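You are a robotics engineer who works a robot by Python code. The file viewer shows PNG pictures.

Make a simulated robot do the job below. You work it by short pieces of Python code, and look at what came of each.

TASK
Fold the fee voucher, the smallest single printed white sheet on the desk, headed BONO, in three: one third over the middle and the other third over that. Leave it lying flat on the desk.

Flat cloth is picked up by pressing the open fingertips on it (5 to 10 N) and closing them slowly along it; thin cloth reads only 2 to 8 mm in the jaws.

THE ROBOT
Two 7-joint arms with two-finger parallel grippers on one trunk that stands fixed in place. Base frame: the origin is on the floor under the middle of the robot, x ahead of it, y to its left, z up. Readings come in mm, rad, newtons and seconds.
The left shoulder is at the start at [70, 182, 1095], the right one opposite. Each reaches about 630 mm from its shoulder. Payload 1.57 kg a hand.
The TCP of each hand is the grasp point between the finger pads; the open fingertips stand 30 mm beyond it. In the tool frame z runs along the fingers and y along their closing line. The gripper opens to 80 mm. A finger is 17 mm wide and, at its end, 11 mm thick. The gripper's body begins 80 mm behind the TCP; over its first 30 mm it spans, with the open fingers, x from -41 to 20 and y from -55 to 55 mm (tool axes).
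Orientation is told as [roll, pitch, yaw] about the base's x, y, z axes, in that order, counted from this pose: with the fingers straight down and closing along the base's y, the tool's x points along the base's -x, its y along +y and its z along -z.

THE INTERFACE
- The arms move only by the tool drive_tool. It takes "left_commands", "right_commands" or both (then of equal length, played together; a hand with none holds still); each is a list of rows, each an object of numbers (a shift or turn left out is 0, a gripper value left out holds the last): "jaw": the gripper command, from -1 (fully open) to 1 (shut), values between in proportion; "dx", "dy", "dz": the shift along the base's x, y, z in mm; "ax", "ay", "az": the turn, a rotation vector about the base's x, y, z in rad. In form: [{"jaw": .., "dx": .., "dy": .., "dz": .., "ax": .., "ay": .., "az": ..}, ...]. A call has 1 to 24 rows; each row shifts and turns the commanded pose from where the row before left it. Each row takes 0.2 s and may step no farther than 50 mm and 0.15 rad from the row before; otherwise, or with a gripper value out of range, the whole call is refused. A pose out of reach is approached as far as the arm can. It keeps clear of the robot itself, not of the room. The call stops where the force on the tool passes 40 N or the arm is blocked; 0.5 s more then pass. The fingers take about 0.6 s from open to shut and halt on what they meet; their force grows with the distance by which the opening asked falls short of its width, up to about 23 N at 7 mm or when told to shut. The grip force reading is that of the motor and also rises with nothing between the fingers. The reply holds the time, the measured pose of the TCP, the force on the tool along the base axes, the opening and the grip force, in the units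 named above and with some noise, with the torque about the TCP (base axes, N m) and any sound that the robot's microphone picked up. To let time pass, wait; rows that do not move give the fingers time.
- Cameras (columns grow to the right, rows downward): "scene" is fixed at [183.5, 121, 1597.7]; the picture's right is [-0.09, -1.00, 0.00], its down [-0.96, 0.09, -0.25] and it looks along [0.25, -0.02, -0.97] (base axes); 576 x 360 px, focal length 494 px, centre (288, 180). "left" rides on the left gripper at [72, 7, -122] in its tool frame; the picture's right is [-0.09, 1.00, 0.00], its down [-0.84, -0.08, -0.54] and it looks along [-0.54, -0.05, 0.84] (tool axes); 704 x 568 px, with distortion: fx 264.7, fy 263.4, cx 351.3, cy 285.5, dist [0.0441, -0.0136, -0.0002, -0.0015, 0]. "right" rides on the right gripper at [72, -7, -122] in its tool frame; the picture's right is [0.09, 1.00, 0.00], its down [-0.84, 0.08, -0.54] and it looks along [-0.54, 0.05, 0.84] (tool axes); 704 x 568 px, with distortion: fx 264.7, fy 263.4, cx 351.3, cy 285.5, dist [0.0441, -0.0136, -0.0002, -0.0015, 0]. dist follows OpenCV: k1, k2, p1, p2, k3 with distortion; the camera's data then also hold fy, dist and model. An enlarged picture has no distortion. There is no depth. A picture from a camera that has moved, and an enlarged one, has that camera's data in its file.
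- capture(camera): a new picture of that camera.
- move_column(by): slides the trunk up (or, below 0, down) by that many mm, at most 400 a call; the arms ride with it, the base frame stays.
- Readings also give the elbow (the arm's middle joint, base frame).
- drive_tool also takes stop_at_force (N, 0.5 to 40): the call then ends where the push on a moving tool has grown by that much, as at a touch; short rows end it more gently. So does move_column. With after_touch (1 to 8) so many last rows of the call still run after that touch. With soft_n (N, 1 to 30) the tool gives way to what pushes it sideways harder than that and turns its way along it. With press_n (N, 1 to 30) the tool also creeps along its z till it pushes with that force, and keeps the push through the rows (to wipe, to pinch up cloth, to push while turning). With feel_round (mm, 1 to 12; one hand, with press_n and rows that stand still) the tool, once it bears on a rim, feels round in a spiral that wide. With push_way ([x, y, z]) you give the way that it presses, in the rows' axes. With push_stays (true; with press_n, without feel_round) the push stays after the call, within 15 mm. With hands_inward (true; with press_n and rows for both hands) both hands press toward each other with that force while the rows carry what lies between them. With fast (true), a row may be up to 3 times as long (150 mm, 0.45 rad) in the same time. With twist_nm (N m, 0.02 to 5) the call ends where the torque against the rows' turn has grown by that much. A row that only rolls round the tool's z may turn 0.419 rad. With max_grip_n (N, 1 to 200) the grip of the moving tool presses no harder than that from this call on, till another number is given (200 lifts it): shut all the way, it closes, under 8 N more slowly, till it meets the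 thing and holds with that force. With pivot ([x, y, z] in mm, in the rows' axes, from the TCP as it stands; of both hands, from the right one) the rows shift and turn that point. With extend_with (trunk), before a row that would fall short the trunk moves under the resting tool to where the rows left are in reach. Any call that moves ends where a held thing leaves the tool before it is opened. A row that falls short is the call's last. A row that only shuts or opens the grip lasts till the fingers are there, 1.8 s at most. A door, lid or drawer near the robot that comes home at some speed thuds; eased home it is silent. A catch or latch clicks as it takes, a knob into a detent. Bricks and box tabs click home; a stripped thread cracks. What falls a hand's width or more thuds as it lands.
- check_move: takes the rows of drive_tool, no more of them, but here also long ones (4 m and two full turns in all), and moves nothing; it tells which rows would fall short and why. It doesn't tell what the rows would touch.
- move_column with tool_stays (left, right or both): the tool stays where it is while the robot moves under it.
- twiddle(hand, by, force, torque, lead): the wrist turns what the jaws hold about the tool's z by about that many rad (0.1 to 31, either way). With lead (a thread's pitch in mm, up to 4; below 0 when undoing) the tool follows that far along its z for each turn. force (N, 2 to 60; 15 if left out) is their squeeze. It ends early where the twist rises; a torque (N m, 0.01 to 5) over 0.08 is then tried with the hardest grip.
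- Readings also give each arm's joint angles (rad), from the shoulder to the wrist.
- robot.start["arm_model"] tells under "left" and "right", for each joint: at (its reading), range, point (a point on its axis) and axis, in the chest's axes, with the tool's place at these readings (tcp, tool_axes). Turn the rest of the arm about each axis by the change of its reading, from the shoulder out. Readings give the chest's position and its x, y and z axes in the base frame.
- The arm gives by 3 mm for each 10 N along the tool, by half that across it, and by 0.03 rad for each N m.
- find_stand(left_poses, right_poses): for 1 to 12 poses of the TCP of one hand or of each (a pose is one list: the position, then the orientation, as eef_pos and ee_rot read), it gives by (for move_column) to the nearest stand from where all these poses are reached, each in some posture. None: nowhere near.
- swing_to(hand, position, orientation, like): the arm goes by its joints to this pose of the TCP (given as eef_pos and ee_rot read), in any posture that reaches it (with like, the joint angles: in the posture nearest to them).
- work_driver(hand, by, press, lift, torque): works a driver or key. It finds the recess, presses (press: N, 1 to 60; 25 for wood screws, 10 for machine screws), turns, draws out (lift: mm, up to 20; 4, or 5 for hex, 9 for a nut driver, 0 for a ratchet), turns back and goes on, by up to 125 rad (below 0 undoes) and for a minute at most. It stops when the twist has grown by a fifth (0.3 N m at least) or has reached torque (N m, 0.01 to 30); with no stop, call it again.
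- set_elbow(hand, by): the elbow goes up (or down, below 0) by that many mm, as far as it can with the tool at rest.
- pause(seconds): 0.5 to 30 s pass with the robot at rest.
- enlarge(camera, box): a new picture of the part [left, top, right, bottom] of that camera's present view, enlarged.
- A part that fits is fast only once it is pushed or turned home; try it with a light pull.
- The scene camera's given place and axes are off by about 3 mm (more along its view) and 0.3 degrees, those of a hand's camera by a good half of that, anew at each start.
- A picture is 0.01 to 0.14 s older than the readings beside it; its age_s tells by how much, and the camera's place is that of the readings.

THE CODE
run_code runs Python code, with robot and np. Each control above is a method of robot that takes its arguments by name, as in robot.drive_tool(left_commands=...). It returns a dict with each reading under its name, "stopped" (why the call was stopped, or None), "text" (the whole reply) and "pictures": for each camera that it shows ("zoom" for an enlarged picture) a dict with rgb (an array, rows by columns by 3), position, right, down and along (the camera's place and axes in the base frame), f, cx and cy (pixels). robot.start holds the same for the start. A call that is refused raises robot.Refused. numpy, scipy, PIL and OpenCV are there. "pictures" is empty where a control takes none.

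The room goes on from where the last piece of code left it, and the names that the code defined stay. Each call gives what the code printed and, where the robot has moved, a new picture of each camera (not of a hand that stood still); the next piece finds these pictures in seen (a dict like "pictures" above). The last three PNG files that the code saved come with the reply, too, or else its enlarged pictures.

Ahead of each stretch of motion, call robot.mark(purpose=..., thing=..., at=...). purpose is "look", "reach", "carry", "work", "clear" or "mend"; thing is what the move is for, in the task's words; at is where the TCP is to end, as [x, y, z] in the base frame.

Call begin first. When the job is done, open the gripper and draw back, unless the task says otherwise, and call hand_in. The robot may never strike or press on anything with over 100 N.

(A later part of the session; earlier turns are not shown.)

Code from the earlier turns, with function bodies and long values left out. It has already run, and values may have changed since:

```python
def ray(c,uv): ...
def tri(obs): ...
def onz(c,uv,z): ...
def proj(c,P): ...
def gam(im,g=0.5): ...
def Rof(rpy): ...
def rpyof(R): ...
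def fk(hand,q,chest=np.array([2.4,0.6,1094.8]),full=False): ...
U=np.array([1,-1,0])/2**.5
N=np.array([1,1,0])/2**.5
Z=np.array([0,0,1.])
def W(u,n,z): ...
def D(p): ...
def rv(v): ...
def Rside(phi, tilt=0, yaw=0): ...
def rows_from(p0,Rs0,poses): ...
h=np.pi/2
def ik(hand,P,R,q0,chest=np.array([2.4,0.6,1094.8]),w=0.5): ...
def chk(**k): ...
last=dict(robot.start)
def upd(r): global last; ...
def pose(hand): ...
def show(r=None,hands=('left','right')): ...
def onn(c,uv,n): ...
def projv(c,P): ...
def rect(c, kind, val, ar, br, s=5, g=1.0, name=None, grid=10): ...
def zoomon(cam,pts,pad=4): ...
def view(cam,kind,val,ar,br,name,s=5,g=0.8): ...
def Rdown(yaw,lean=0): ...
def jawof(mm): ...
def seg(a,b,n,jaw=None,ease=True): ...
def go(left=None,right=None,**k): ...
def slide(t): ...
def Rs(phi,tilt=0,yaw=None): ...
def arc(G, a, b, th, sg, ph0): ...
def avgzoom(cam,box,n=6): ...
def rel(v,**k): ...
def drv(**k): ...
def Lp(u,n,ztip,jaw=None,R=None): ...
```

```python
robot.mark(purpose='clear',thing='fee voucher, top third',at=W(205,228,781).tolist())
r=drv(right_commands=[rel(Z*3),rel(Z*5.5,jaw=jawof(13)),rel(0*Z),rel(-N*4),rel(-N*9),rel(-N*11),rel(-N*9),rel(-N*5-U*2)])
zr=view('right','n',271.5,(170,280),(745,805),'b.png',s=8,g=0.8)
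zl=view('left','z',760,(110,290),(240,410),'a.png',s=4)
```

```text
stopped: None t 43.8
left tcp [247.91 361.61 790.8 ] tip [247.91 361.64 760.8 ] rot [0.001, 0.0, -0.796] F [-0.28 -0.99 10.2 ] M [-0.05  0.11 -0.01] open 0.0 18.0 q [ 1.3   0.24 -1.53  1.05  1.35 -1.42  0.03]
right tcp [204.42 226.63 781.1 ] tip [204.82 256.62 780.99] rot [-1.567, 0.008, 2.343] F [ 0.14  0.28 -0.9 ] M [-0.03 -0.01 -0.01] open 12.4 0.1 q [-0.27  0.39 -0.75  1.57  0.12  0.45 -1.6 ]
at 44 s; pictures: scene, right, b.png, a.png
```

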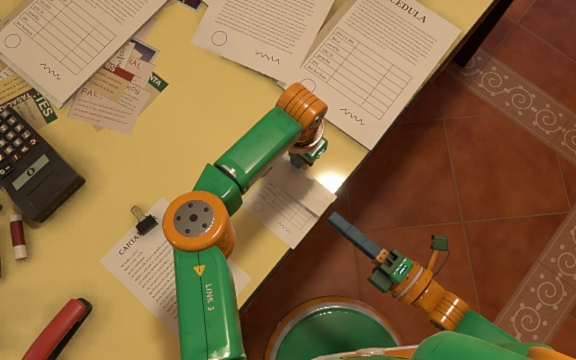

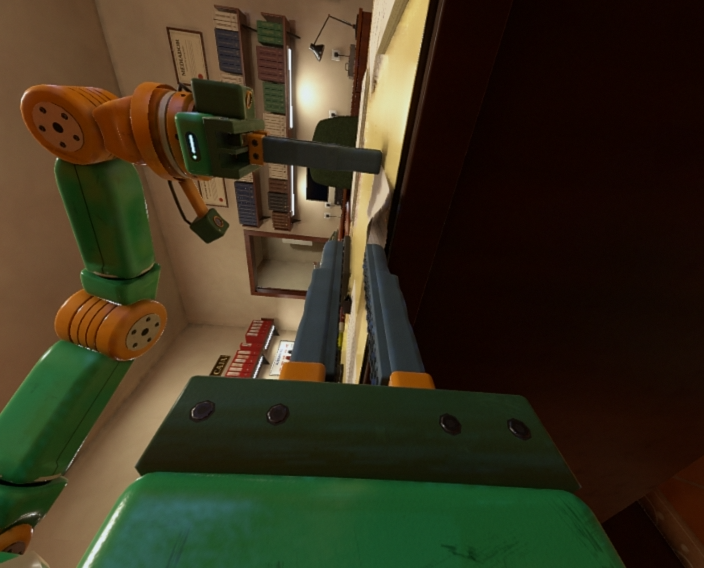

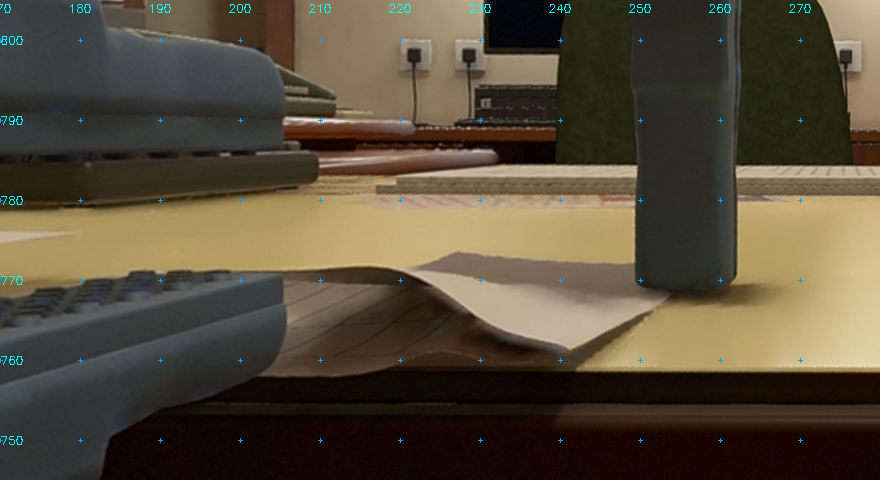

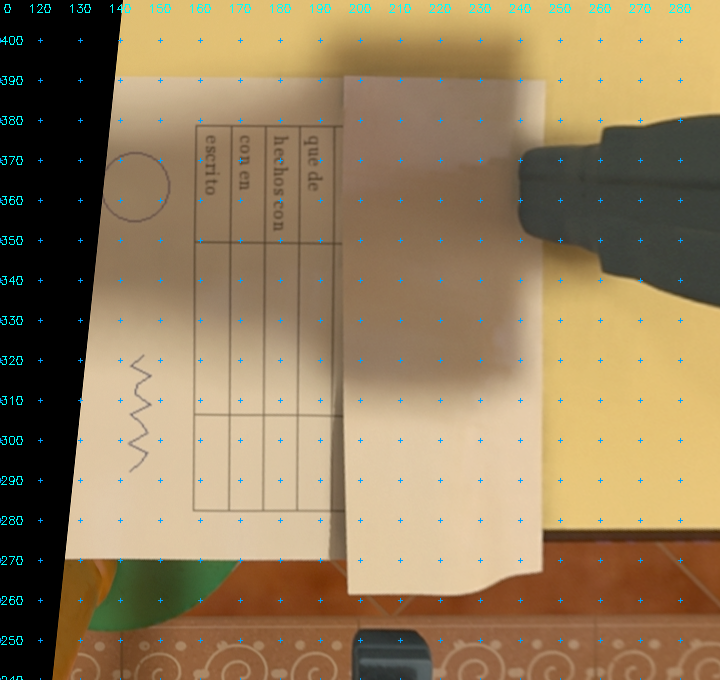

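```python
robot.mark(purpose='work',thing='fee voucher, smooth the first flap',at=W(223,283,791).tolist())
Lpath=[Lp(247.8,361.5,767),Lp(246,356,778),Lp(239,335,787),Lp(230,306,788),Lp(224.5,288,782),Lp(223.5,283.5,774),Lp(223,283,768),Lp(223,283,764)]
Rpath=seg(pose('right'),(W(137,228,761),Rs(h)),8,jawof(26))
r=go(left=Lpath[:4],right=Rpath[:4])
zr=view('right','n',271.5,(170,280),(745,805),'c.png',s=8,g=0.8)
r=go(left=Lpath[4:],right=Rpath[4:])
r=drv(left_commands=[rel(0*Z)]*5,press_n=15)
zr=view('right','n',271.5,(140,260),(745,805),'b.png',s=8,g=0.8)
zl=view('left','z',760,(110,290),(240,410),'a.png',s=4)
```

```text
stopped: None t 45.8
left tcp [228.54 306.04 813.9 ] tip [228.69 306.   783.9 ] rot [-0.001, -0.005, -0.796] F [-0.28  0.28  0.2 ] M [ 0.03 -0.    0.01] open 0.0 17.8 q [ 1.31  0.33 -1.52  1.49  1.32 -1.51  0.37]
right tcp [172.89 227.9  770.6 ] tip [173.1  257.9  770.67] rot [-1.573, 0.004, 2.349] F [0.21 0.78 0.2 ] M [-0.02 -0.04 -0.01] open 25.6 0.2 q [-0.31  0.29 -0.77  1.5   0.08  0.51 -1.66]
stopped: None t 47.2
left tcp [222.95 283.34 793.6 ] tip [222.89 283.19 763.6 ] rot [-0.005, 0.002, -0.796] F [-0.78  0.78  0.4 ] M [-0.02 -0.01  0.02] open 0.0 17.9 q [ 1.25  0.3  -1.55  1.54  1.27 -1.49  0.45]
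right tcp [135.62 226.98 761.9 ] tip [136.11 256.98 762.  ] rot [-1.574, 0.003, 2.34] F [0.42 0.99 0.6 ] M [0. 0. 0.] open 25.6 0.0 q [-0.37  0.18 -0.79  1.4   0.04  0.57 -1.75]
stopped: None t 48.4
left tcp [224.15 283.27 790.8 ] tip [224.21 283.27 760.8 ] rot [0.0, -0.002, -0.796] F [-0.49  2.19 14.2 ] M [ 0.08 -0.02  0.  ] open 0.0 18.0 q [ 1.24  0.3  -1.55  1.53  1.26 -1.48  0.45]
right tcp [134.28 225.64 761.7 ] tip [134.77 255.63 761.8 ] rot [-1.574, 0.003, 2.34] F [-0.42  0.14  0.1 ] M [-0.05  0.01  0.  ] open 25.6 0.0 q [-0.37  0.18 -0.79  1.4   0.04  0.57 -1.75]
at 48 s; pictures: scene, right, left, c.png, b.png, a.png
```

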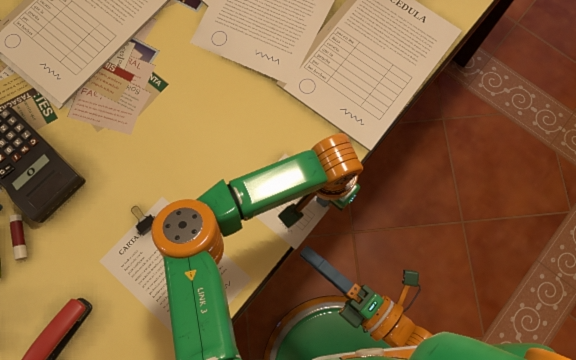

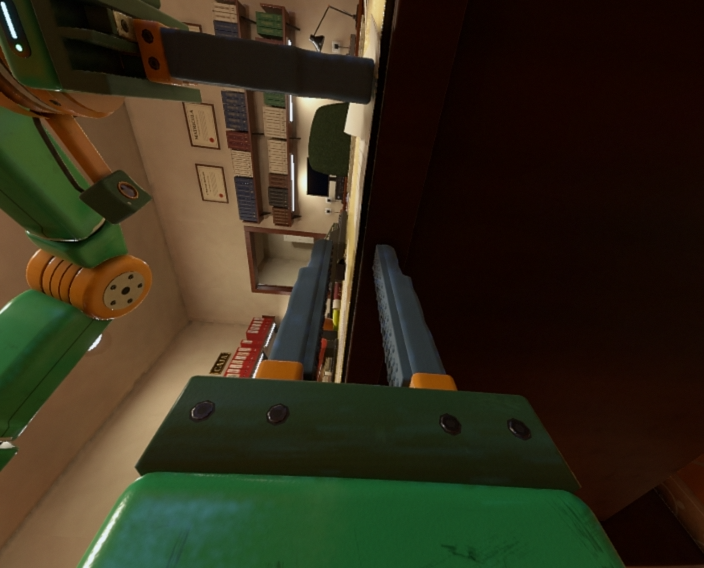

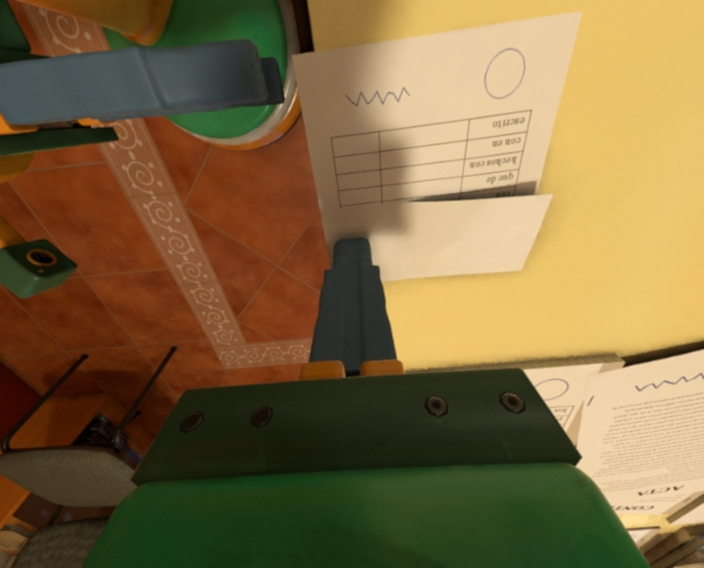

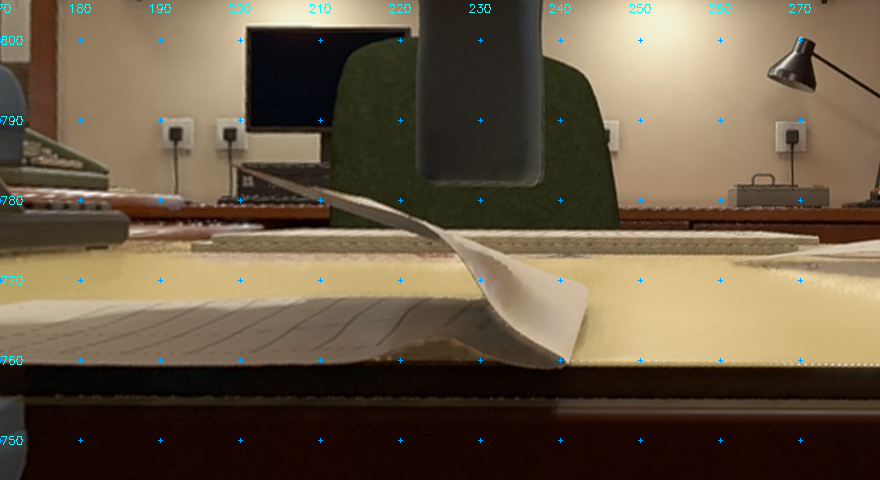

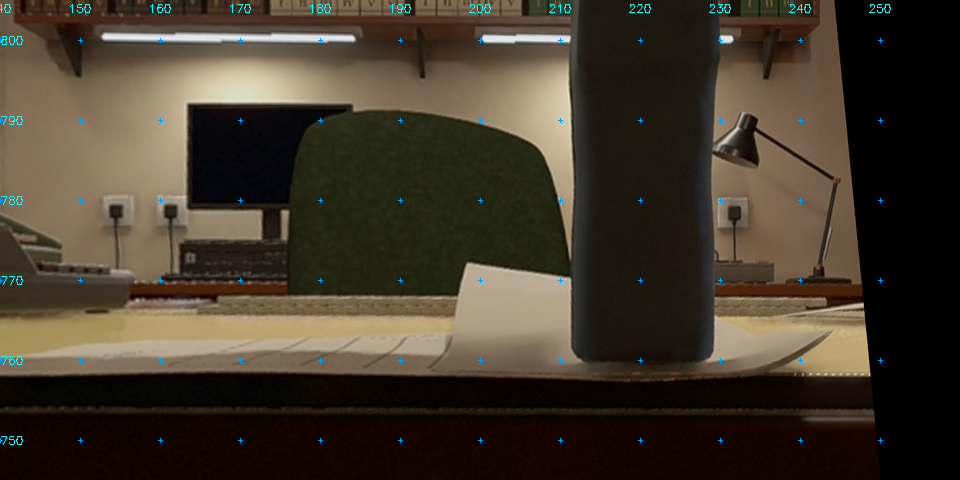

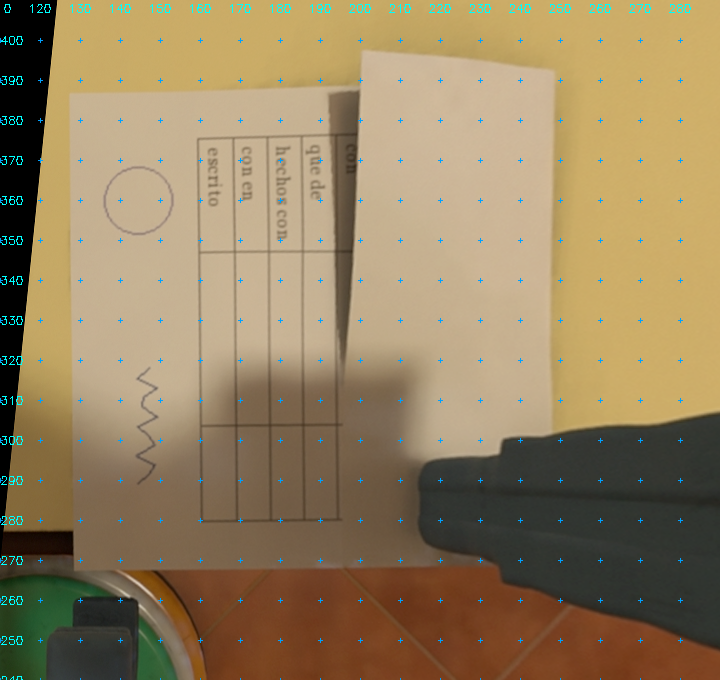

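```python
robot.mark(purpose='work',thing='fee voucher, crease the first fold',at=W(243,392,791).tolist())
r=drv(left_commands=[rel(N*3),rel(N*5),rel(N*3.5)],press_n=10)
r=go(left=[Lp(225,294.5,768),Lp(231,293,776),Lp(240,290.5,777),Lp(243.5,289.5,771),Lp(243.5,289.5,764)])
r=drv(left_commands=[rel(0*Z)]*5,press_n=25)
zl=view('left','z',760,(110,290),(250,420),'a.png',s=4)
r=go(left=[Lp(243.5,290,768),Lp(244,297,776),Lp(244,305,778)])
zr=view('right','n',280,(160,255),(745,805),'b.png',s=10,g=0.8)
```

```text
stopped: None t 49.5
left tcp [224.79 292.67 791.4 ] tip [224.82 292.46 761.4 ] rot [-0.007, -0.001, -0.798] F [-0.64 -2.33 11.4 ] M [-0.02 -0.05 -0.03] open 0.0 18.6 q [ 1.25  0.32 -1.54  1.5   1.27 -1.47  0.4 ]
right tcp [134.92 226.13 762.3 ] tip [135.4  256.13 762.46] rot [-1.576, 0.003, 2.34] F [-0.49 -0.21 -0.4 ] M [ 0.01 -0.02 -0.04] open 25.6 0.0 q [-0.37  0.18 -0.79  1.4   0.04  0.57 -1.75]
stopped: None t 50.9
left tcp [243.03 291.82 792.  ] tip [242.98 292.06 762.  ] rot [0.008, 0.002, -0.797] F [0.57 0.42 3.5 ] M [ 0.03 -0.   -0.04] open 0.0 17.8 q [ 1.25  0.23 -1.54  1.38  1.27 -1.48  0.37]
stopped: None t 52.1
left tcp [242.96 291.75 791.9 ] tip [243.03 292.11 761.9 ] rot [0.012, -0.002, -0.797] F [ 0.78  3.04 24.8 ] M [0.02 0.05 0.  ] open 0.0 17.7 q [ 1.25  0.23 -1.54  1.37  1.26 -1.47  0.36]
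right tcp [134.28 226.06 762.8 ] tip [134.76 256.06 762.96] rot [-1.576, 0.005, 2.34] F [0.57 0.99 0.  ] M [ 0.01 -0.01  0.02] open 25.6 0.1 q [-0.37  0.18 -0.79  1.4   0.04  0.57 -1.75]
stopped: None t 53.2
left tcp [244.52 305.19 796.7 ] tip [244.37 304.98 766.7 ] rot [-0.007, 0.005, -0.788] F [-0.85  0.14 -0.2 ] M [0.02 0.01 0.  ] open 0.0 17.9 q [ 1.27  0.24 -1.51  1.34  1.3  -1.49  0.31]
at 53 s; pictures: scene, left, a.png, b.png
```

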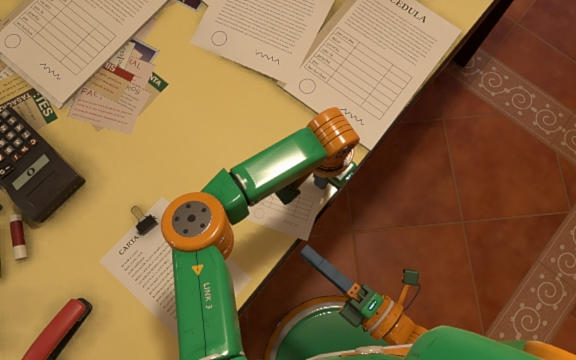

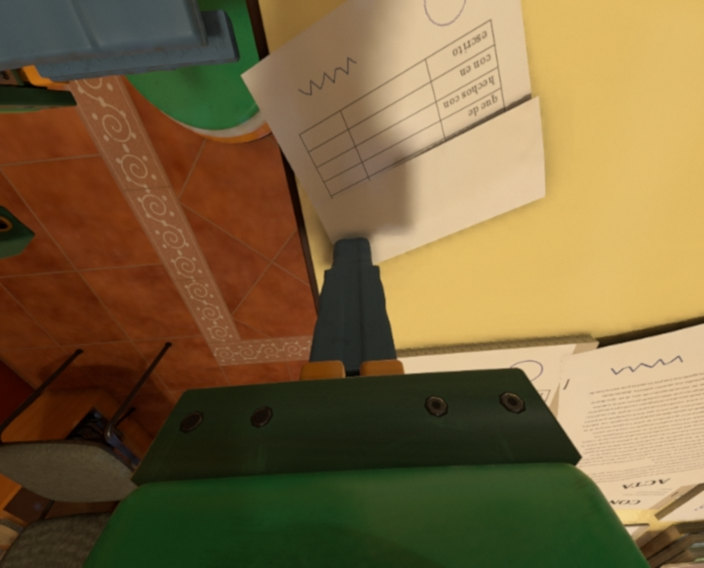

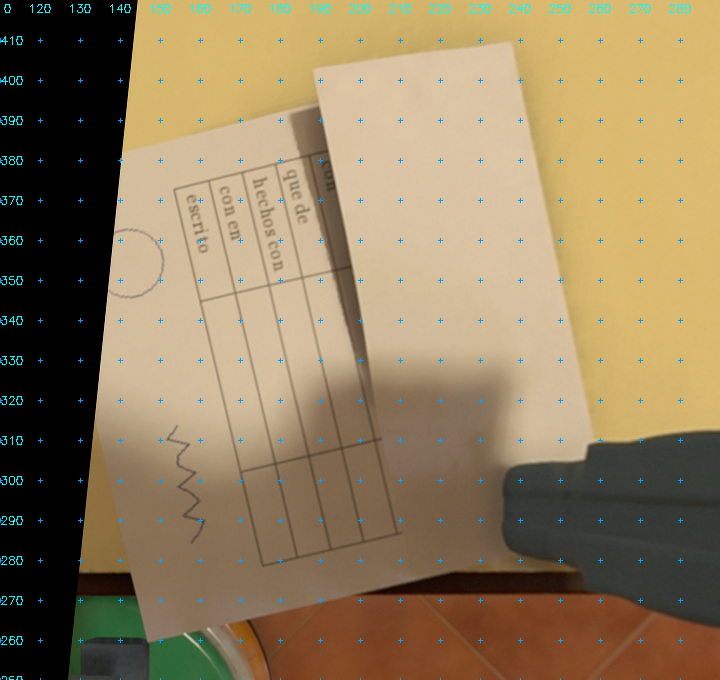

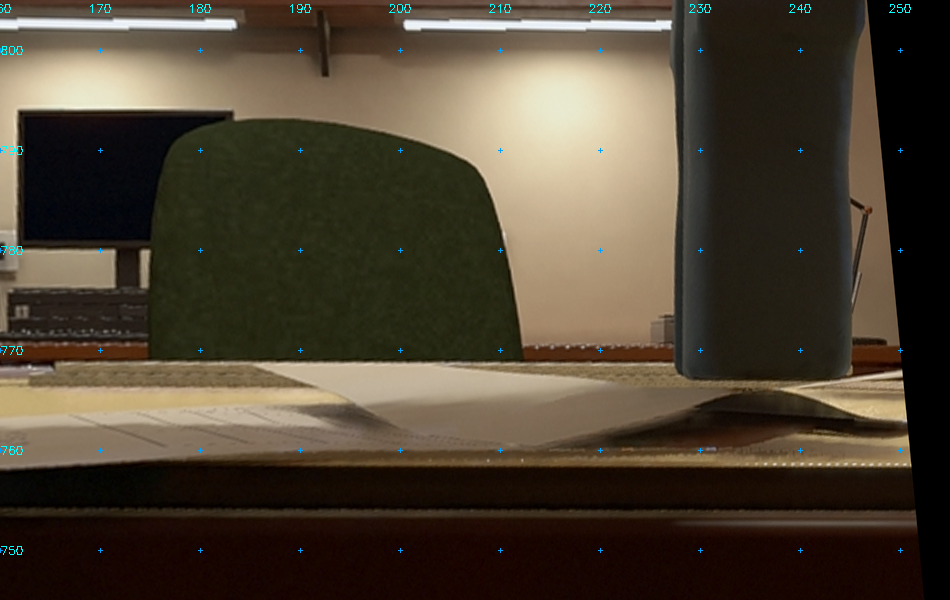

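```python
zl=view('left','z',760.5,(120,290),(250,420),'a.png',s=6)
print(D(zl['position']))
zs=view('scene','z',760,(110,290),(240,410),'b.png',s=4)
```

```text
[171.69 313.67 919.5 ]
at 53 s; pictures: a.png, b.png
```

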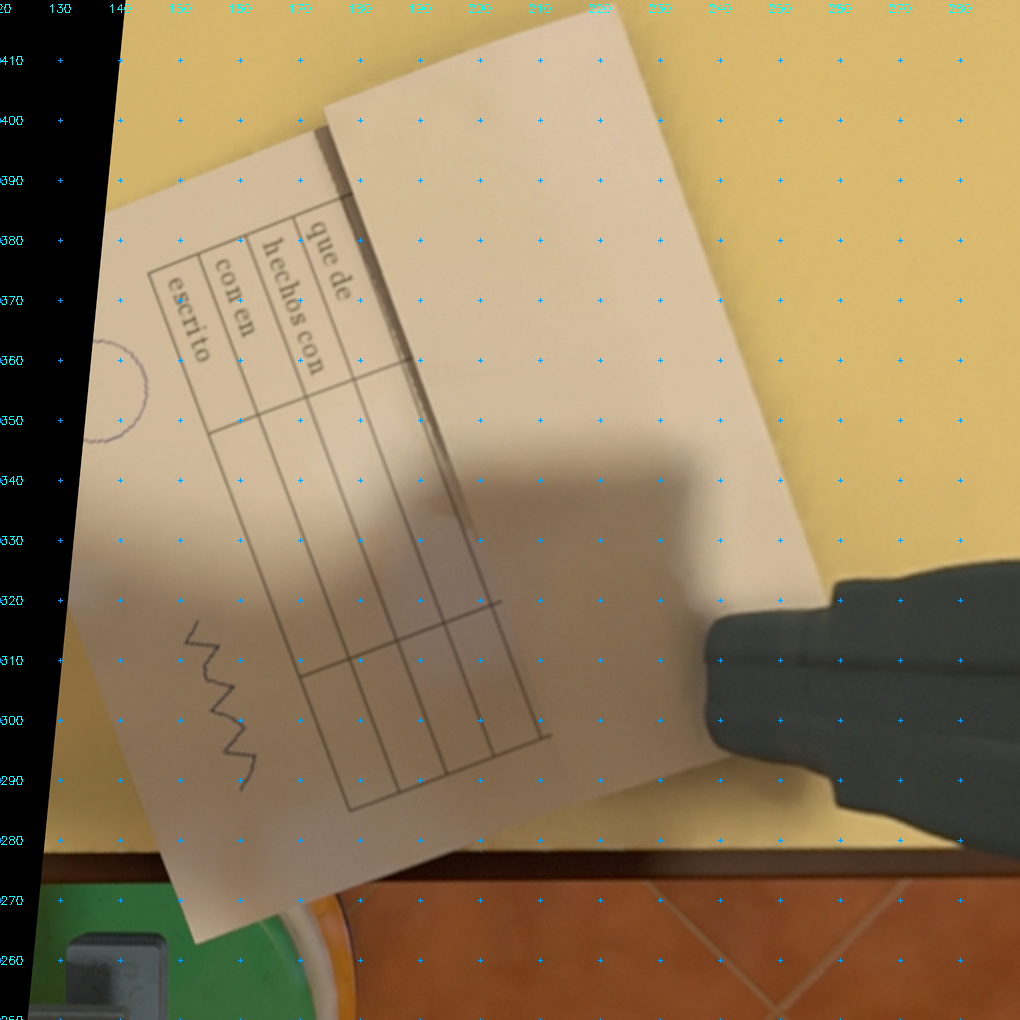

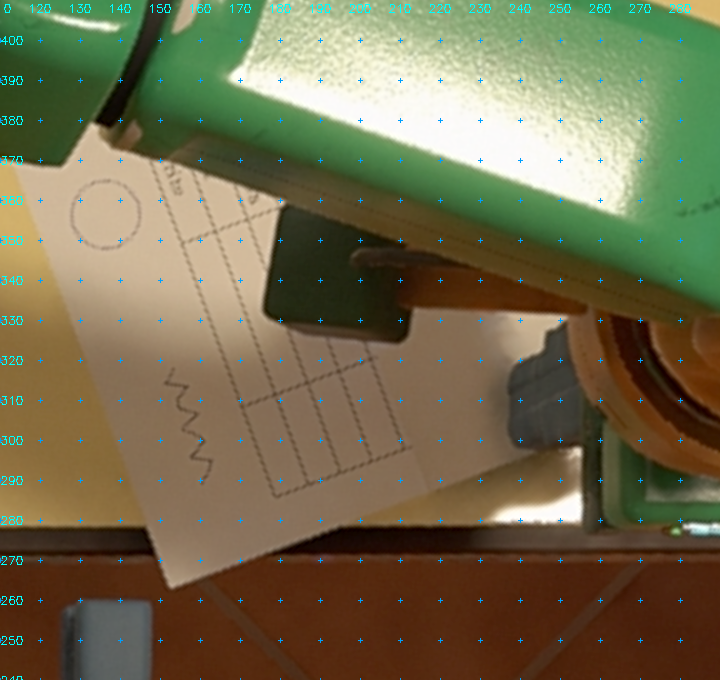

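```python
def cmdpose(hand):
    p,R=pose(hand);F=np.array(last[hand+'_wrist_force'])
    if hand=='left' and F[2]>2: p=p-Z*0.39*F[2]
    return p,R
def go(left=None,right=None,quiet=False,**k):
    a={}
    if left is not None: a['left_commands']=rows_from(*cmdpose('left'),left)
    if right is not None: a['right_commands']=rows_from(*cmdpose('right'),right)
    r=upd(robot.drive_tool(**a,**k))
    if not quiet: show(r,[hd for hd,v in (('left',left),('right',right)) if v is not None])
    return r
SH=[152.7,262.8,np.radians(20.5)]   # BR corner u,n and turn
def Sp(s,t,z,jaw=None):
    u0,n0,a=SH
    return Lp(u0+s*np.cos(a)-t*np.sin(a),n0+s*np.sin(a)+t*np.cos(a),z,jaw,Rdown(-np.pi/4+a))
def down(s,t,zc=752): return [Sp(s,t,777),Sp(s,t,769),Sp(s,t,763),Sp(s,t,758),Sp(s,t,zc+1.5),Sp(s,t,zc),Sp(s,t,zc)]
def hop(s,t0,t1): return [Sp(s,t0,761),Sp(s,t0,775),Sp(s,t0+(t1-t0)*0.2,783),Sp(s,t0+(t1-t0)*0.9,784)]
p,R=pose('left')
path=[(p+Z*8,R),(p+Z*20,R)];path+=seg(path[-1],Sp(116,11,787),3)+down(116,11)
r=go(left=path)
zl=view('left','z',760.5,(120,290),(250,430),'a.png',s=4)
r=go(left=hop(116,11,31)+down(116,31))
zl=view('left','z',760.5,(120,290),(250,430),'b.png',s=4)
zr=view('right','n',290,(150,255),(745,805),'c.png',s=9,g=0.8)
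```

```text
stopped: None t 55.7
left tcp [256.96 313.96 791.4 ] tip [256.91 314.1  761.4 ] rot [0.005, 0.0, -0.432] F [-1.2   1.06 22.2 ] M [-0.01  0.15 -0.02] open 0.0 18.2 q [ 1.24  0.17 -1.48  1.18  1.25 -1.48  0.57]
stopped: None t 58.1
left tcp [249.4  331.85 791.9 ] tip [249.5  331.92 761.9 ] rot [0.001, -0.004, -0.43] F [ 1.7   2.55 21.9 ] M [ 0.07  0.08 -0.05] open 0.0 17.7 q [ 1.23  0.22 -1.45  1.16  1.25 -1.48  0.51]
at 58 s; pictures: scene, left, a.png, b.png, c.png
```

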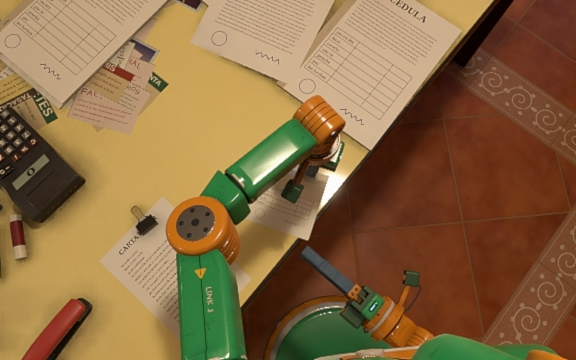

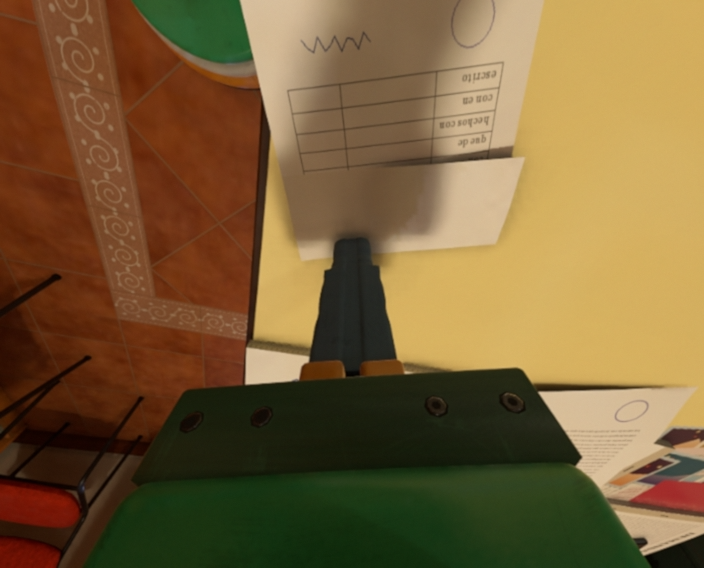

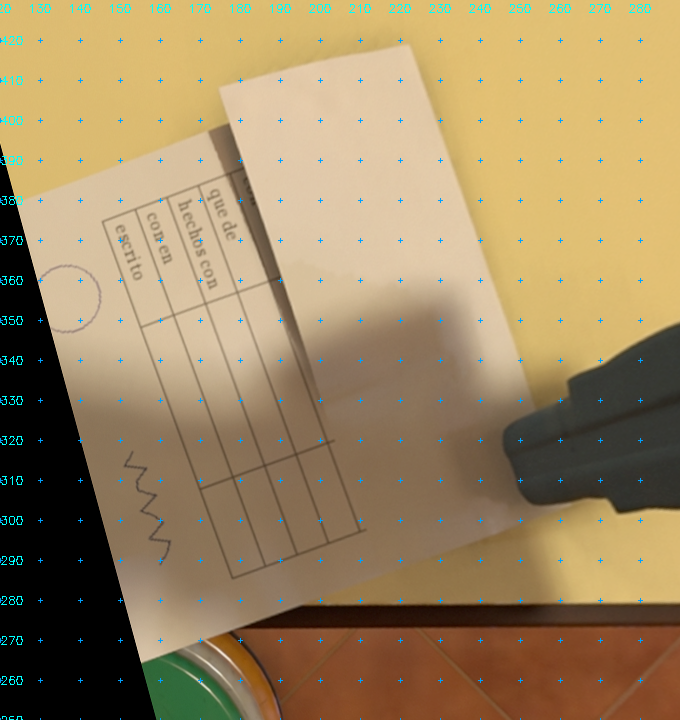

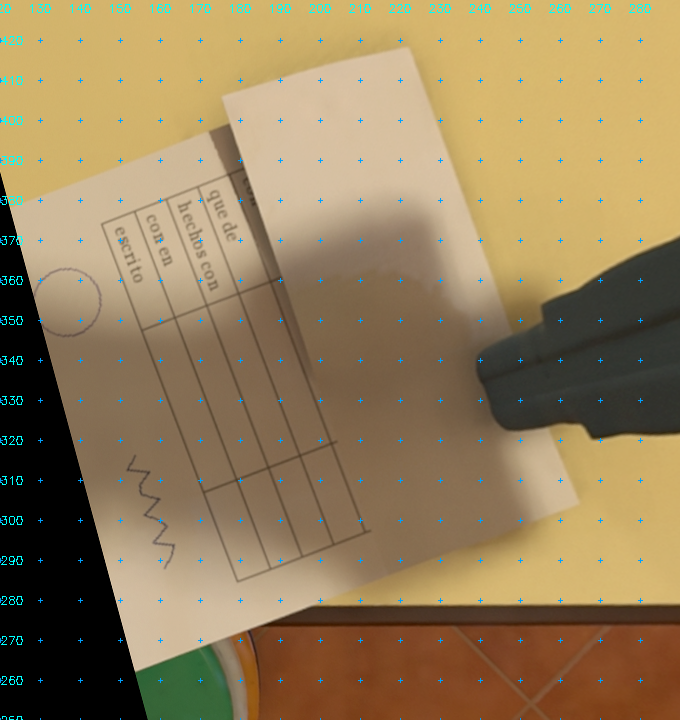

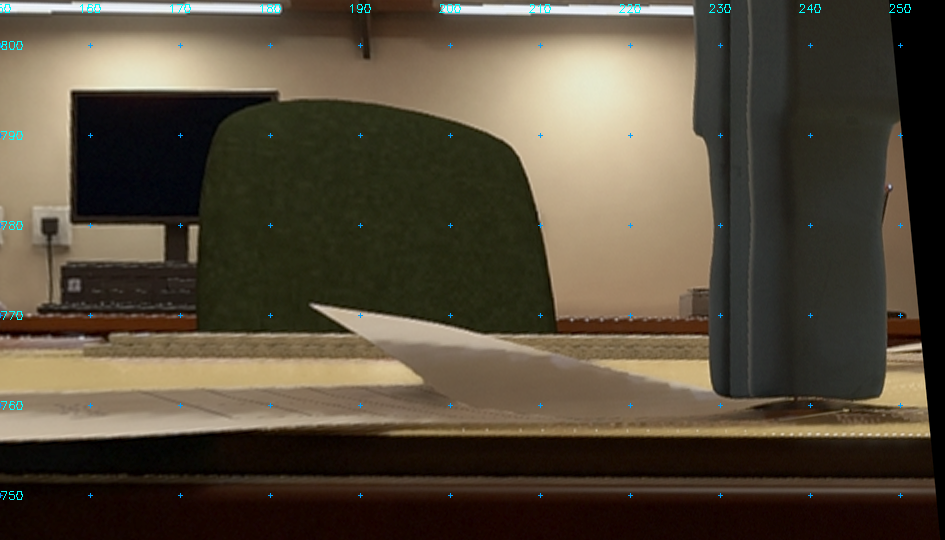

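```python
r=go(left=hop(116,31,51)+down(116,51)+hop(116,51,71)+down(116,71))
r=go(left=hop(116,71,91)+down(116,91)+hop(116,91,111)+down(116,111))
zl=view('left','z',760.5,(120,290),(250,430),'a.png',s=4)
r=go(left=[Sp(116,111,761),Sp(116,111,775),Sp(118,106,786),Sp(122,92,789,jawof(50)),Sp(124,83,786)])
zl=view('left','z',760.5,(120,290),(250,430),'b.png',s=4)
zr=view('right','n',290,(150,255),(745,805),'c.png',s=9,g=0.8)
```

```text
stopped: None t 62.5
left tcp [235.47 371.09 791.3 ] tip [235.51 371.14 761.3 ] rot [0.001, -0.002, -0.43] F [ 0.07  1.48 25.9 ] M [ 0.01  0.12 -0.01] open 0.0 18.1 q [ 1.25  0.29 -1.45  1.08  1.29 -1.45  0.36]
stopped: None t 67.0
left tcp [223.8  405.95 790.  ] tip [223.78 406.01 760.  ] rot [0.002, 0.0, -0.421] F [ 0.78  3.04 22.3 ] M [0.02 0.05 0.01] open 0.0 17.6 q [ 1.27  0.33 -1.46  0.97  1.33 -1.43  0.23]
stopped: None t 68.4
left tcp [240.27 385.09 815.2 ] tip [240.14 384.85 785.2 ] rot [-0.006, 0.007, -0.429] F [-0.14  0.42 -0.6 ] M [ 0.01  0.05 -0.04] open 50.4 0.0 q [ 1.32  0.29 -1.43  1.04  1.34 -1.52  0.32]
at 68 s; pictures: scene, left, a.png, b.png, c.png
```

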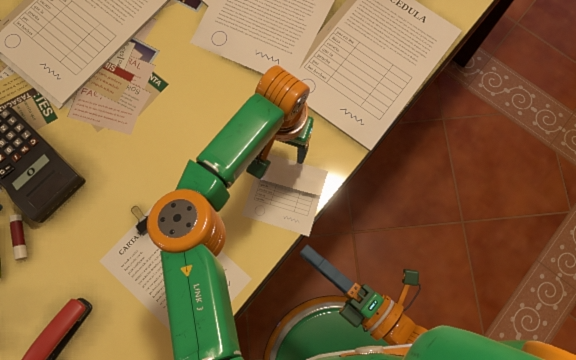

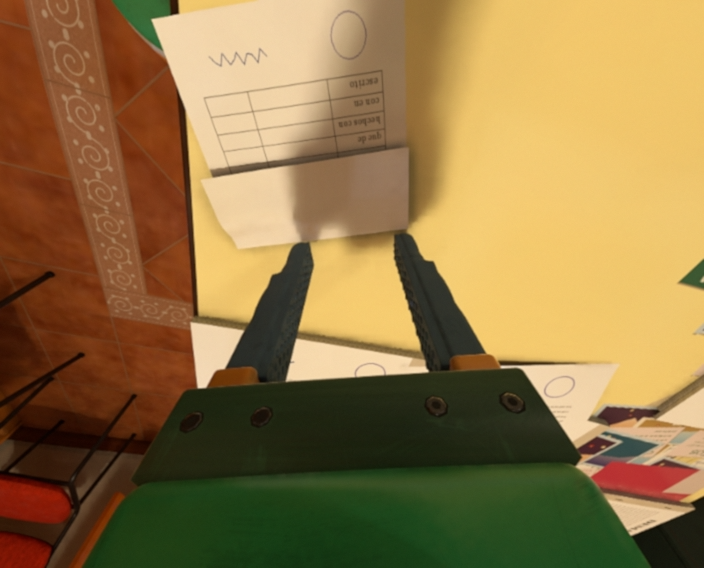

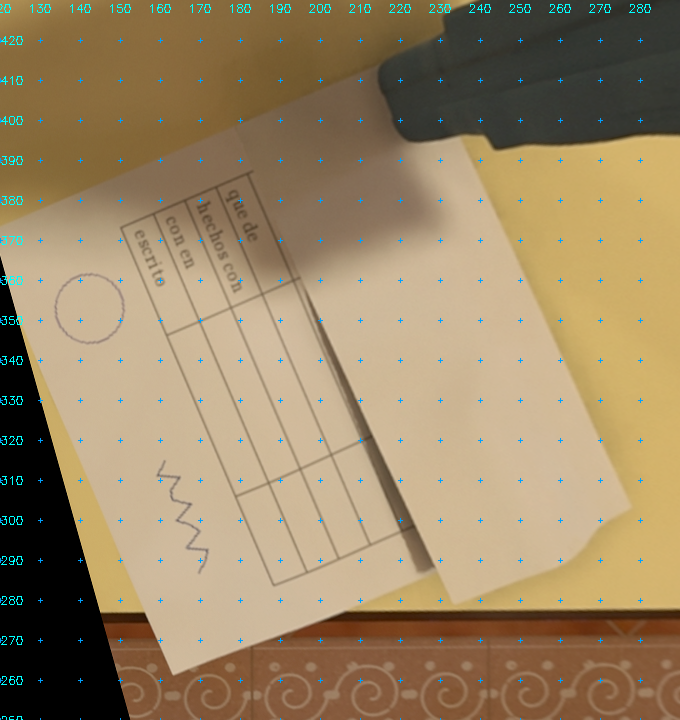

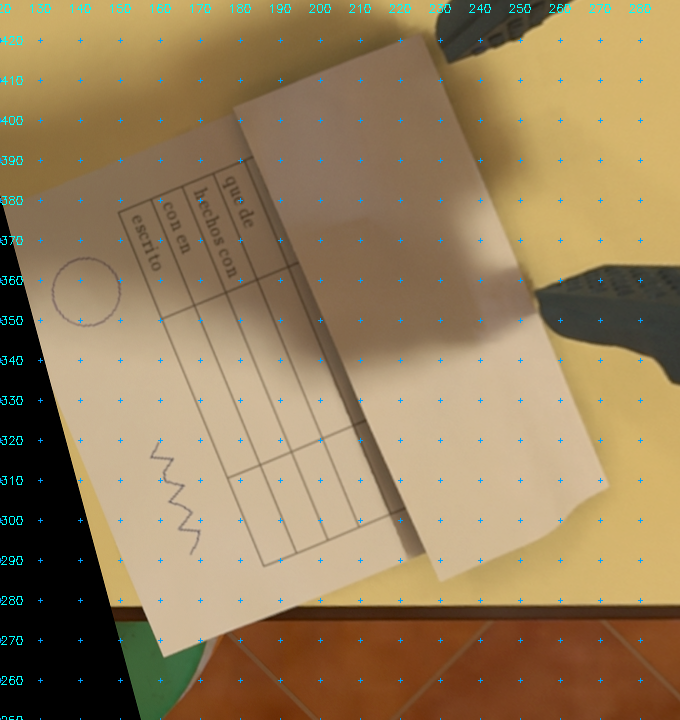

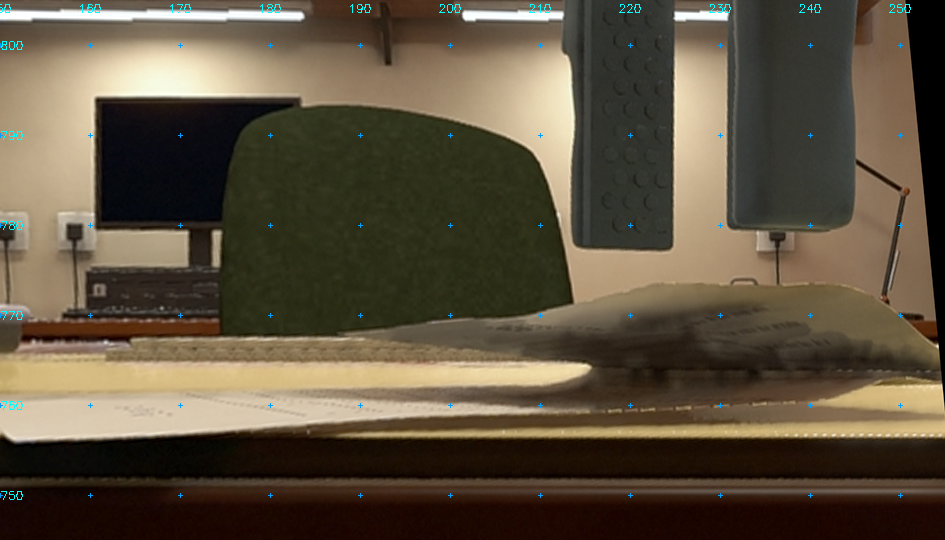

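```python
import scipy.sparse as sps, scipy.sparse.linalg as spl, time
hh=8.57
def shell(nx,ny=15):
    idx=np.arange(nx*ny).reshape(nx,ny);T=[]
    for i in range(nx-1):
        for j in range(ny-1):
            a,b,c,d=idx[i,j],idx[i+1,j],idx[i+1,j+1],idx[i,j+1]
            T+= [(a,b,c),(a,c,d)] if (i+j)%2 else [(a,b,d),(b,c,d)]
    E={}
    for t in T:
        for k in range(3): E.setdefault(tuple(sorted((t[k],t[(k+1)%3]))),[]).append(t[(k+2)%3])
    X=np.array([[i*hh,j*hh,0] for i in range(nx) for j in range(ny)])
    e=np.array(list(E));Hn=np.array([k+tuple(v) for k,v in E.items() if len(v)==2])
    return idx,X,e,Hn
def dih(P):
    e=P[:,1]-P[:,0];n1=np.cross(e,P[:,2]-P[:,0]);n2=np.cross(P[:,3]-P[:,0],e)
    return np.arctan2((np.cross(n1,n2)*e).sum(1)/np.linalg.norm(e,axis=1),(n1*n2).sum(1))
def solve(m,X,fix,Pf,it=25):
    idx,X0,e,Hn=m;L0=np.linalg.norm(X0[e[:,0]]-X0[e[:,1]],axis=1);wb=np.linalg.norm(X0[Hn[:,0]]-X0[Hn[:,1]],axis=1)/hh;n=X.size;ks=3.
    def res(X): return np.r_[ks*(np.linalg.norm(X[e[:,0]]-X[e[:,1]],axis=1)-L0),wb*dih(X[Hn]),3*(X[fix]-Pf).ravel(),np.minimum(X[:,2],0)*(X0[:,1]>28)]
    lam=1e-4
    for _ in range(it):
        r=res(X);d=X[e[:,0]]-X[e[:,1]];d/=np.linalg.norm(d,axis=1)[:,None]
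        I=[];J=[];V=[];ar=np.arange(len(e))
        for c in range(3):
            I+=[ar,ar];J+=[e[:,0]*3+c,e[:,1]*3+c];V+=[ks*d[:,c],-ks*d[:,c]]
        P=X[Hn];a0=dih(P);o=len(e)
        for k in range(4):
            for c in range(3):
                Q=P.copy();Q[:,k,c]+=1e-5;I.append(o+np.arange(len(Hn)));J.append(Hn[:,k]*3+c);V.append(wb*(dih(Q)-a0)/1e-5)
        o+=len(Hn);I.append(o+np.arange(3*len(fix)));J.append((fix[:,None]*3+np.arange(3)).ravel());V.append(np.full(3*len(fix),3.))
        o+=3*len(fix);I.append(o+np.arange(len(X)));J.append(np.arange(len(X))*3+2);V.append(1.*(X[:,2]<0)*(X0[:,1]>28))
        Jm=sps.csr_matrix((np.concatenate(V),(np.concatenate(I),np.concatenate(J))),shape=(len(r),n))
        for _2 in range(6):
            dx=spl.spsolve((Jm.T@Jm+lam*sps.eye(n)).tocsc(),-Jm.T@r).reshape(-1,3)
            if (res(X+dx)**2).sum()<(r**2).sum(): X=X+dx;lam=max(lam/4,1e-6);break
            lam*=8
    return X
def case(m,pins,edge_s,H,th,pitch=0):
    # flap end is at s=0; clamp centre 10 mm from the end; edge_s: where the flap's edge ends up
    idx,X0,e,Hn=m;th=np.radians(th)
    cl=idx[:3,:3].ravel();Rm=rv(np.array([-np.radians(pitch),0,0]))@rv(np.array([0,th,0]))
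    c=np.array([edge_s+10*np.cos(th),12,H]);Pc=c+(X0[cl]-[10,12,0])@Rm.T
    f=edge_s/2;Rr=max(H,22)/2;s=X0[:,0];s0=f+np.pi*Rr/2;ph=np.clip((s0-s)/Rr,0,np.pi)
    X=X0.copy();X[:,0]=np.where(s>s0,s,s0-Rr*np.sin(ph)+np.maximum(0,s0-np.pi*Rr-s));X[:,2]=Rr*(1-np.cos(ph))
    X=solve(m,X,np.r_[cl,pins],np.r_[Pc,X0[pins]],40)
    out=[]
    for j in (0,2,14):
        d=np.diff(X[idx[:,j]],axis=0);d/=np.linalg.norm(d,axis=1)[:,None]
        out.append(np.degrees(np.arccos(np.clip((d[1:]*d[:-1]).sum(1),-1,1)))[3:9].round())
    print(edge_s,H,round(np.degrees(th)),pitch,'rows4-9',*out,'far corner',X[idx[0,14]].round(1),'mid',X[idx[0,8]].round(1))
t0=time.time()
m1=shell(21);p1=m1[0][16:18][:,[6,13]].ravel()
case(m1,p1,113,28,180);case(m1,p1,111,22,180);case(m1,p1,109.3,17,180)
m2=shell(15);p2=m2[0][14:15][:,[9,13]].ravel()
for a in [(114,28,180),(114,20,180),(114,22,165),(114,17,165),(114,24,152),(114,18,165,6)]: case(m2,p2,*a)
print(time.time()-t0)
```

```text
113 28 180 0 rows4-9 [14. 41. 39. 44. 20. 17.] [17. 45. 36. 37. 22. 19.] [11. 21. 19. 30. 23. 28.] far corner [112.7 117.6  49.7] mid [112.8  66.9  41.4]
111 22 180 0 rows4-9 [14. 45. 47. 49. 20. 14.] [14. 50. 43. 41. 22. 17.] [12. 23. 20. 31. 22. 26.] far corner [110.8 116.3  48.8] mid [110.9  66.1  38. ]
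109.3 17 180 0 rows4-9 [12. 46. 55. 53. 18. 11.] [12. 54. 49. 44. 22. 15.] [13. 24. 20. 30. 20. 24.] far corner [109.4 114.7  49.1] mid [109.5  65.1  35.6]
114 28 180 0 rows4-9 [13. 37. 37. 45. 21. 19.] [15. 42. 36. 38. 23. 21.] [11. 21. 18. 29. 21. 28.] far corner [113.8 117.2  51.3] mid [113.9  66.6  42.2]
114 20 180 0 rows4-9 [ 9. 36. 46. 55. 23. 17.] [10. 44. 43. 45. 26. 20.] [12. 23. 19. 28. 20. 25.] far corner [114.3 115.1  50.8] mid [114.2  65.4  37.9]
114 22 165 0 rows4-9 [ 2. 24. 47. 65. 26. 16.] [ 3. 35. 46. 51. 29. 19.] [12. 22. 18. 24. 16. 18.] far corner [106.3 112.2  61.9] mid [109.8  63.8  45. ]
114 17 165 0 rows4-9 [ 5. 14. 40. 71. 31. 18.] [ 0. 30. 46. 56. 34. 19.] [14. 24. 18. 24. 15. 15.] far corner [108.  105.4  69.4] mid [110.9  60.5  44.8]
114 24 152 0 rows4-9 [ 5. 15. 37. 67. 32. 20.] [ 1. 28. 42. 54. 33. 20.] [13. 23. 18. 24. 15. 15.] far corner [103.  109.6  68.5] mid [108.9  63.1  47.5]
114 18 165 6 rows4-9 [ 7. 13. 41. 69. 29. 17.] [ 2. 30. 48. 56. 34. 16.] [13. 23. 18. 23. 14. 15.] far corner [103.6 106.3  68.7] mid [108.5  60.7  45.6]
3.365368366241455
at 68 s; pictures: none, as the robot has not moved
```

```python
SH=[160.5,264.8,np.radians(22.2)]
robot.mark(purpose='reach',thing='fee voucher, first crease',at=Sp(123.5,82,761)[0].tolist())
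r=go(left=[Sp(123.5,82,779),Sp(123.5,82,771),Sp(123.5,82,767)])
def sview(cam,name,sr=(-10,140),tr=(-10,130),z=760.5,s=6,g=0.8):
    global U,N
    u0,n0,a=SH;O=W(u0,n0,0);U_,N_=U,N
    Ua,Na=rv(Z*a)@U,rv(Z*a)@N
    c=dict(zoomon(cam,[O+Ua*x+Na*y+Z*z for x in sr for y in tr]));c['position']=c['position']-O
    try:
        U,N=Ua,Na;rect(c,'z',z,sr,tr,s,g,name)
    finally: U,N=U_,N_
def toS(p):
    d=D(p);u0,n0,a=SH;x,y=d[0]-u0,d[1]-n0
    return np.array([x*np.cos(a)+y*np.sin(a),-x*np.sin(a)+y*np.cos(a),d[2]])
def tip(hd): p,R=pose(hd);return p+30*R[:,2]
print(toS(tip('left')));sview('left','a.png')
```

```text
stopped: None t 69.9
left tcp [243.39 387.78 798.9 ] tip [243.42 387.69 768.9 ] rot [-0.003, 0.0, -0.404] F [0.78 0.49 0.5 ] M [0.01 0.01 0.01] open 50.4 0.0 q [ 1.29  0.26 -1.44  0.98  1.31 -1.46  0.31]
[123.21  82.45 768.9 ]
at 70 s; pictures: scene, left, a.png
```

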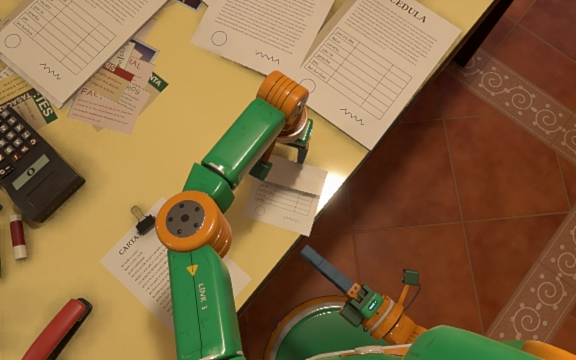

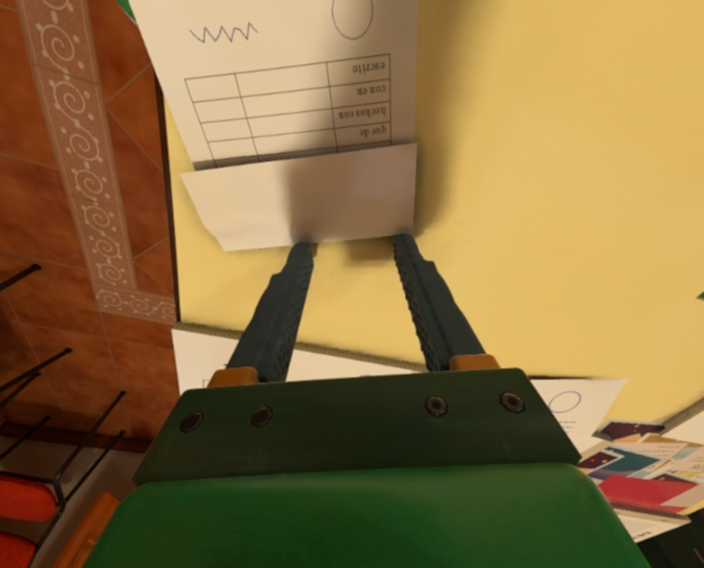

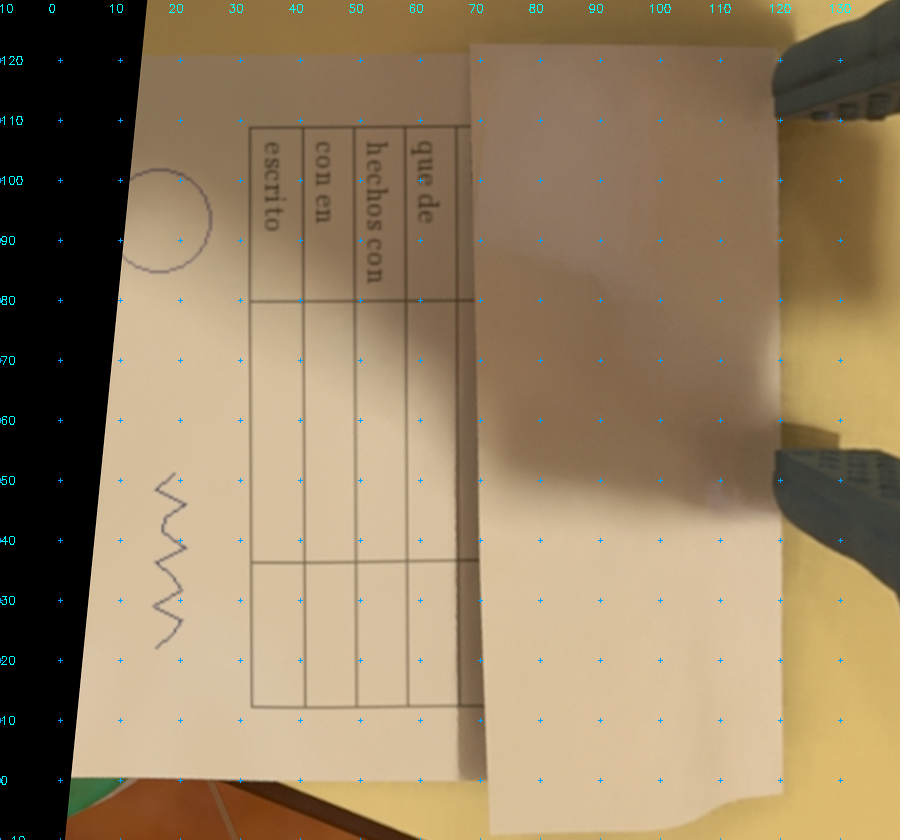

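```python
r=drv(left_commands=[rel(-Z*3.5),rel(-Z*2.5),rel(-Z*1.0),rel(0*Z),rel(0*Z)])
print(toS(tip('left')))
hs,ht,hz=toS(tip('left'))
SH0=list(SH);SH1=[130,245.0,0.0]
path=[]
for t in [0,0,0.03,0.1,0.2,0.32,0.44,0.56,0.68,0.8,0.9,0.97,1.0]:
    SH=[a+(b-a)*t for a,b in zip(SH0,SH1)];path.append(Sp(hs,ht,hz))
robot.mark(purpose='carry',thing='fee voucher',at=path[-1][0].tolist())
r=drv(left_commands=rows_from(*pose('left'),path),press_n=6,push_stays=True)
print(toS(tip('left')));sview('left','a.png')
zr=view('right','n',246,(110,230),(735,795),'b.png',s=8,g=0.7)
zs=view('scene','z',760,(110,290),(220,390),'c.png',s=4)
```

```text
stopped: None t 71.0
left tcp [242.96 387.07 790.7 ] tip [243.   386.99 760.7 ] rot [-0.003, 0.0, -0.404] F [-0.42 -0.71  0.7 ] M [-0.01  0.   -0.01] open 50.4 0.2 q [ 1.27  0.25 -1.44  0.96  1.3  -1.45  0.3 ]
right tcp [135.98 227.33 761.7 ] tip [136.46 257.33 761.68] rot [-1.57, 0.001, 2.34] F [-0.21 -0.92 -0.8 ] M [ 0.01 -0.05  0.04] open 25.6 0.1 q [-0.38  0.19 -0.78  1.41  0.04  0.56 -1.75]
[122.55  81.96 760.7 ]
stopped: None t 74.0
left tcp [252.65 326.33 790.1 ] tip [252.8  326.33 760.1 ] rot [0.0, -0.005, -0.776] F [0.64 1.91 6.9 ] M [-0.    0.06  0.02] open 50.3 0.1 q [ 1.25  0.21 -1.48  1.18  1.27 -1.47  0.2 ]
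right tcp [135.84 227.19 761.8 ] tip [136.32 257.19 761.78] rot [-1.57, 0.001, 2.34] F [-0.    0.42 -1.6 ] M [-0.04  0.02  0.01] open 25.6 0.1 q [-0.38  0.19 -0.78  1.41  0.04  0.56 -1.74]
[122.8   81.33 760.1 ]
at 74 s; pictures: scene, left, a.png, b.png, c.png
```

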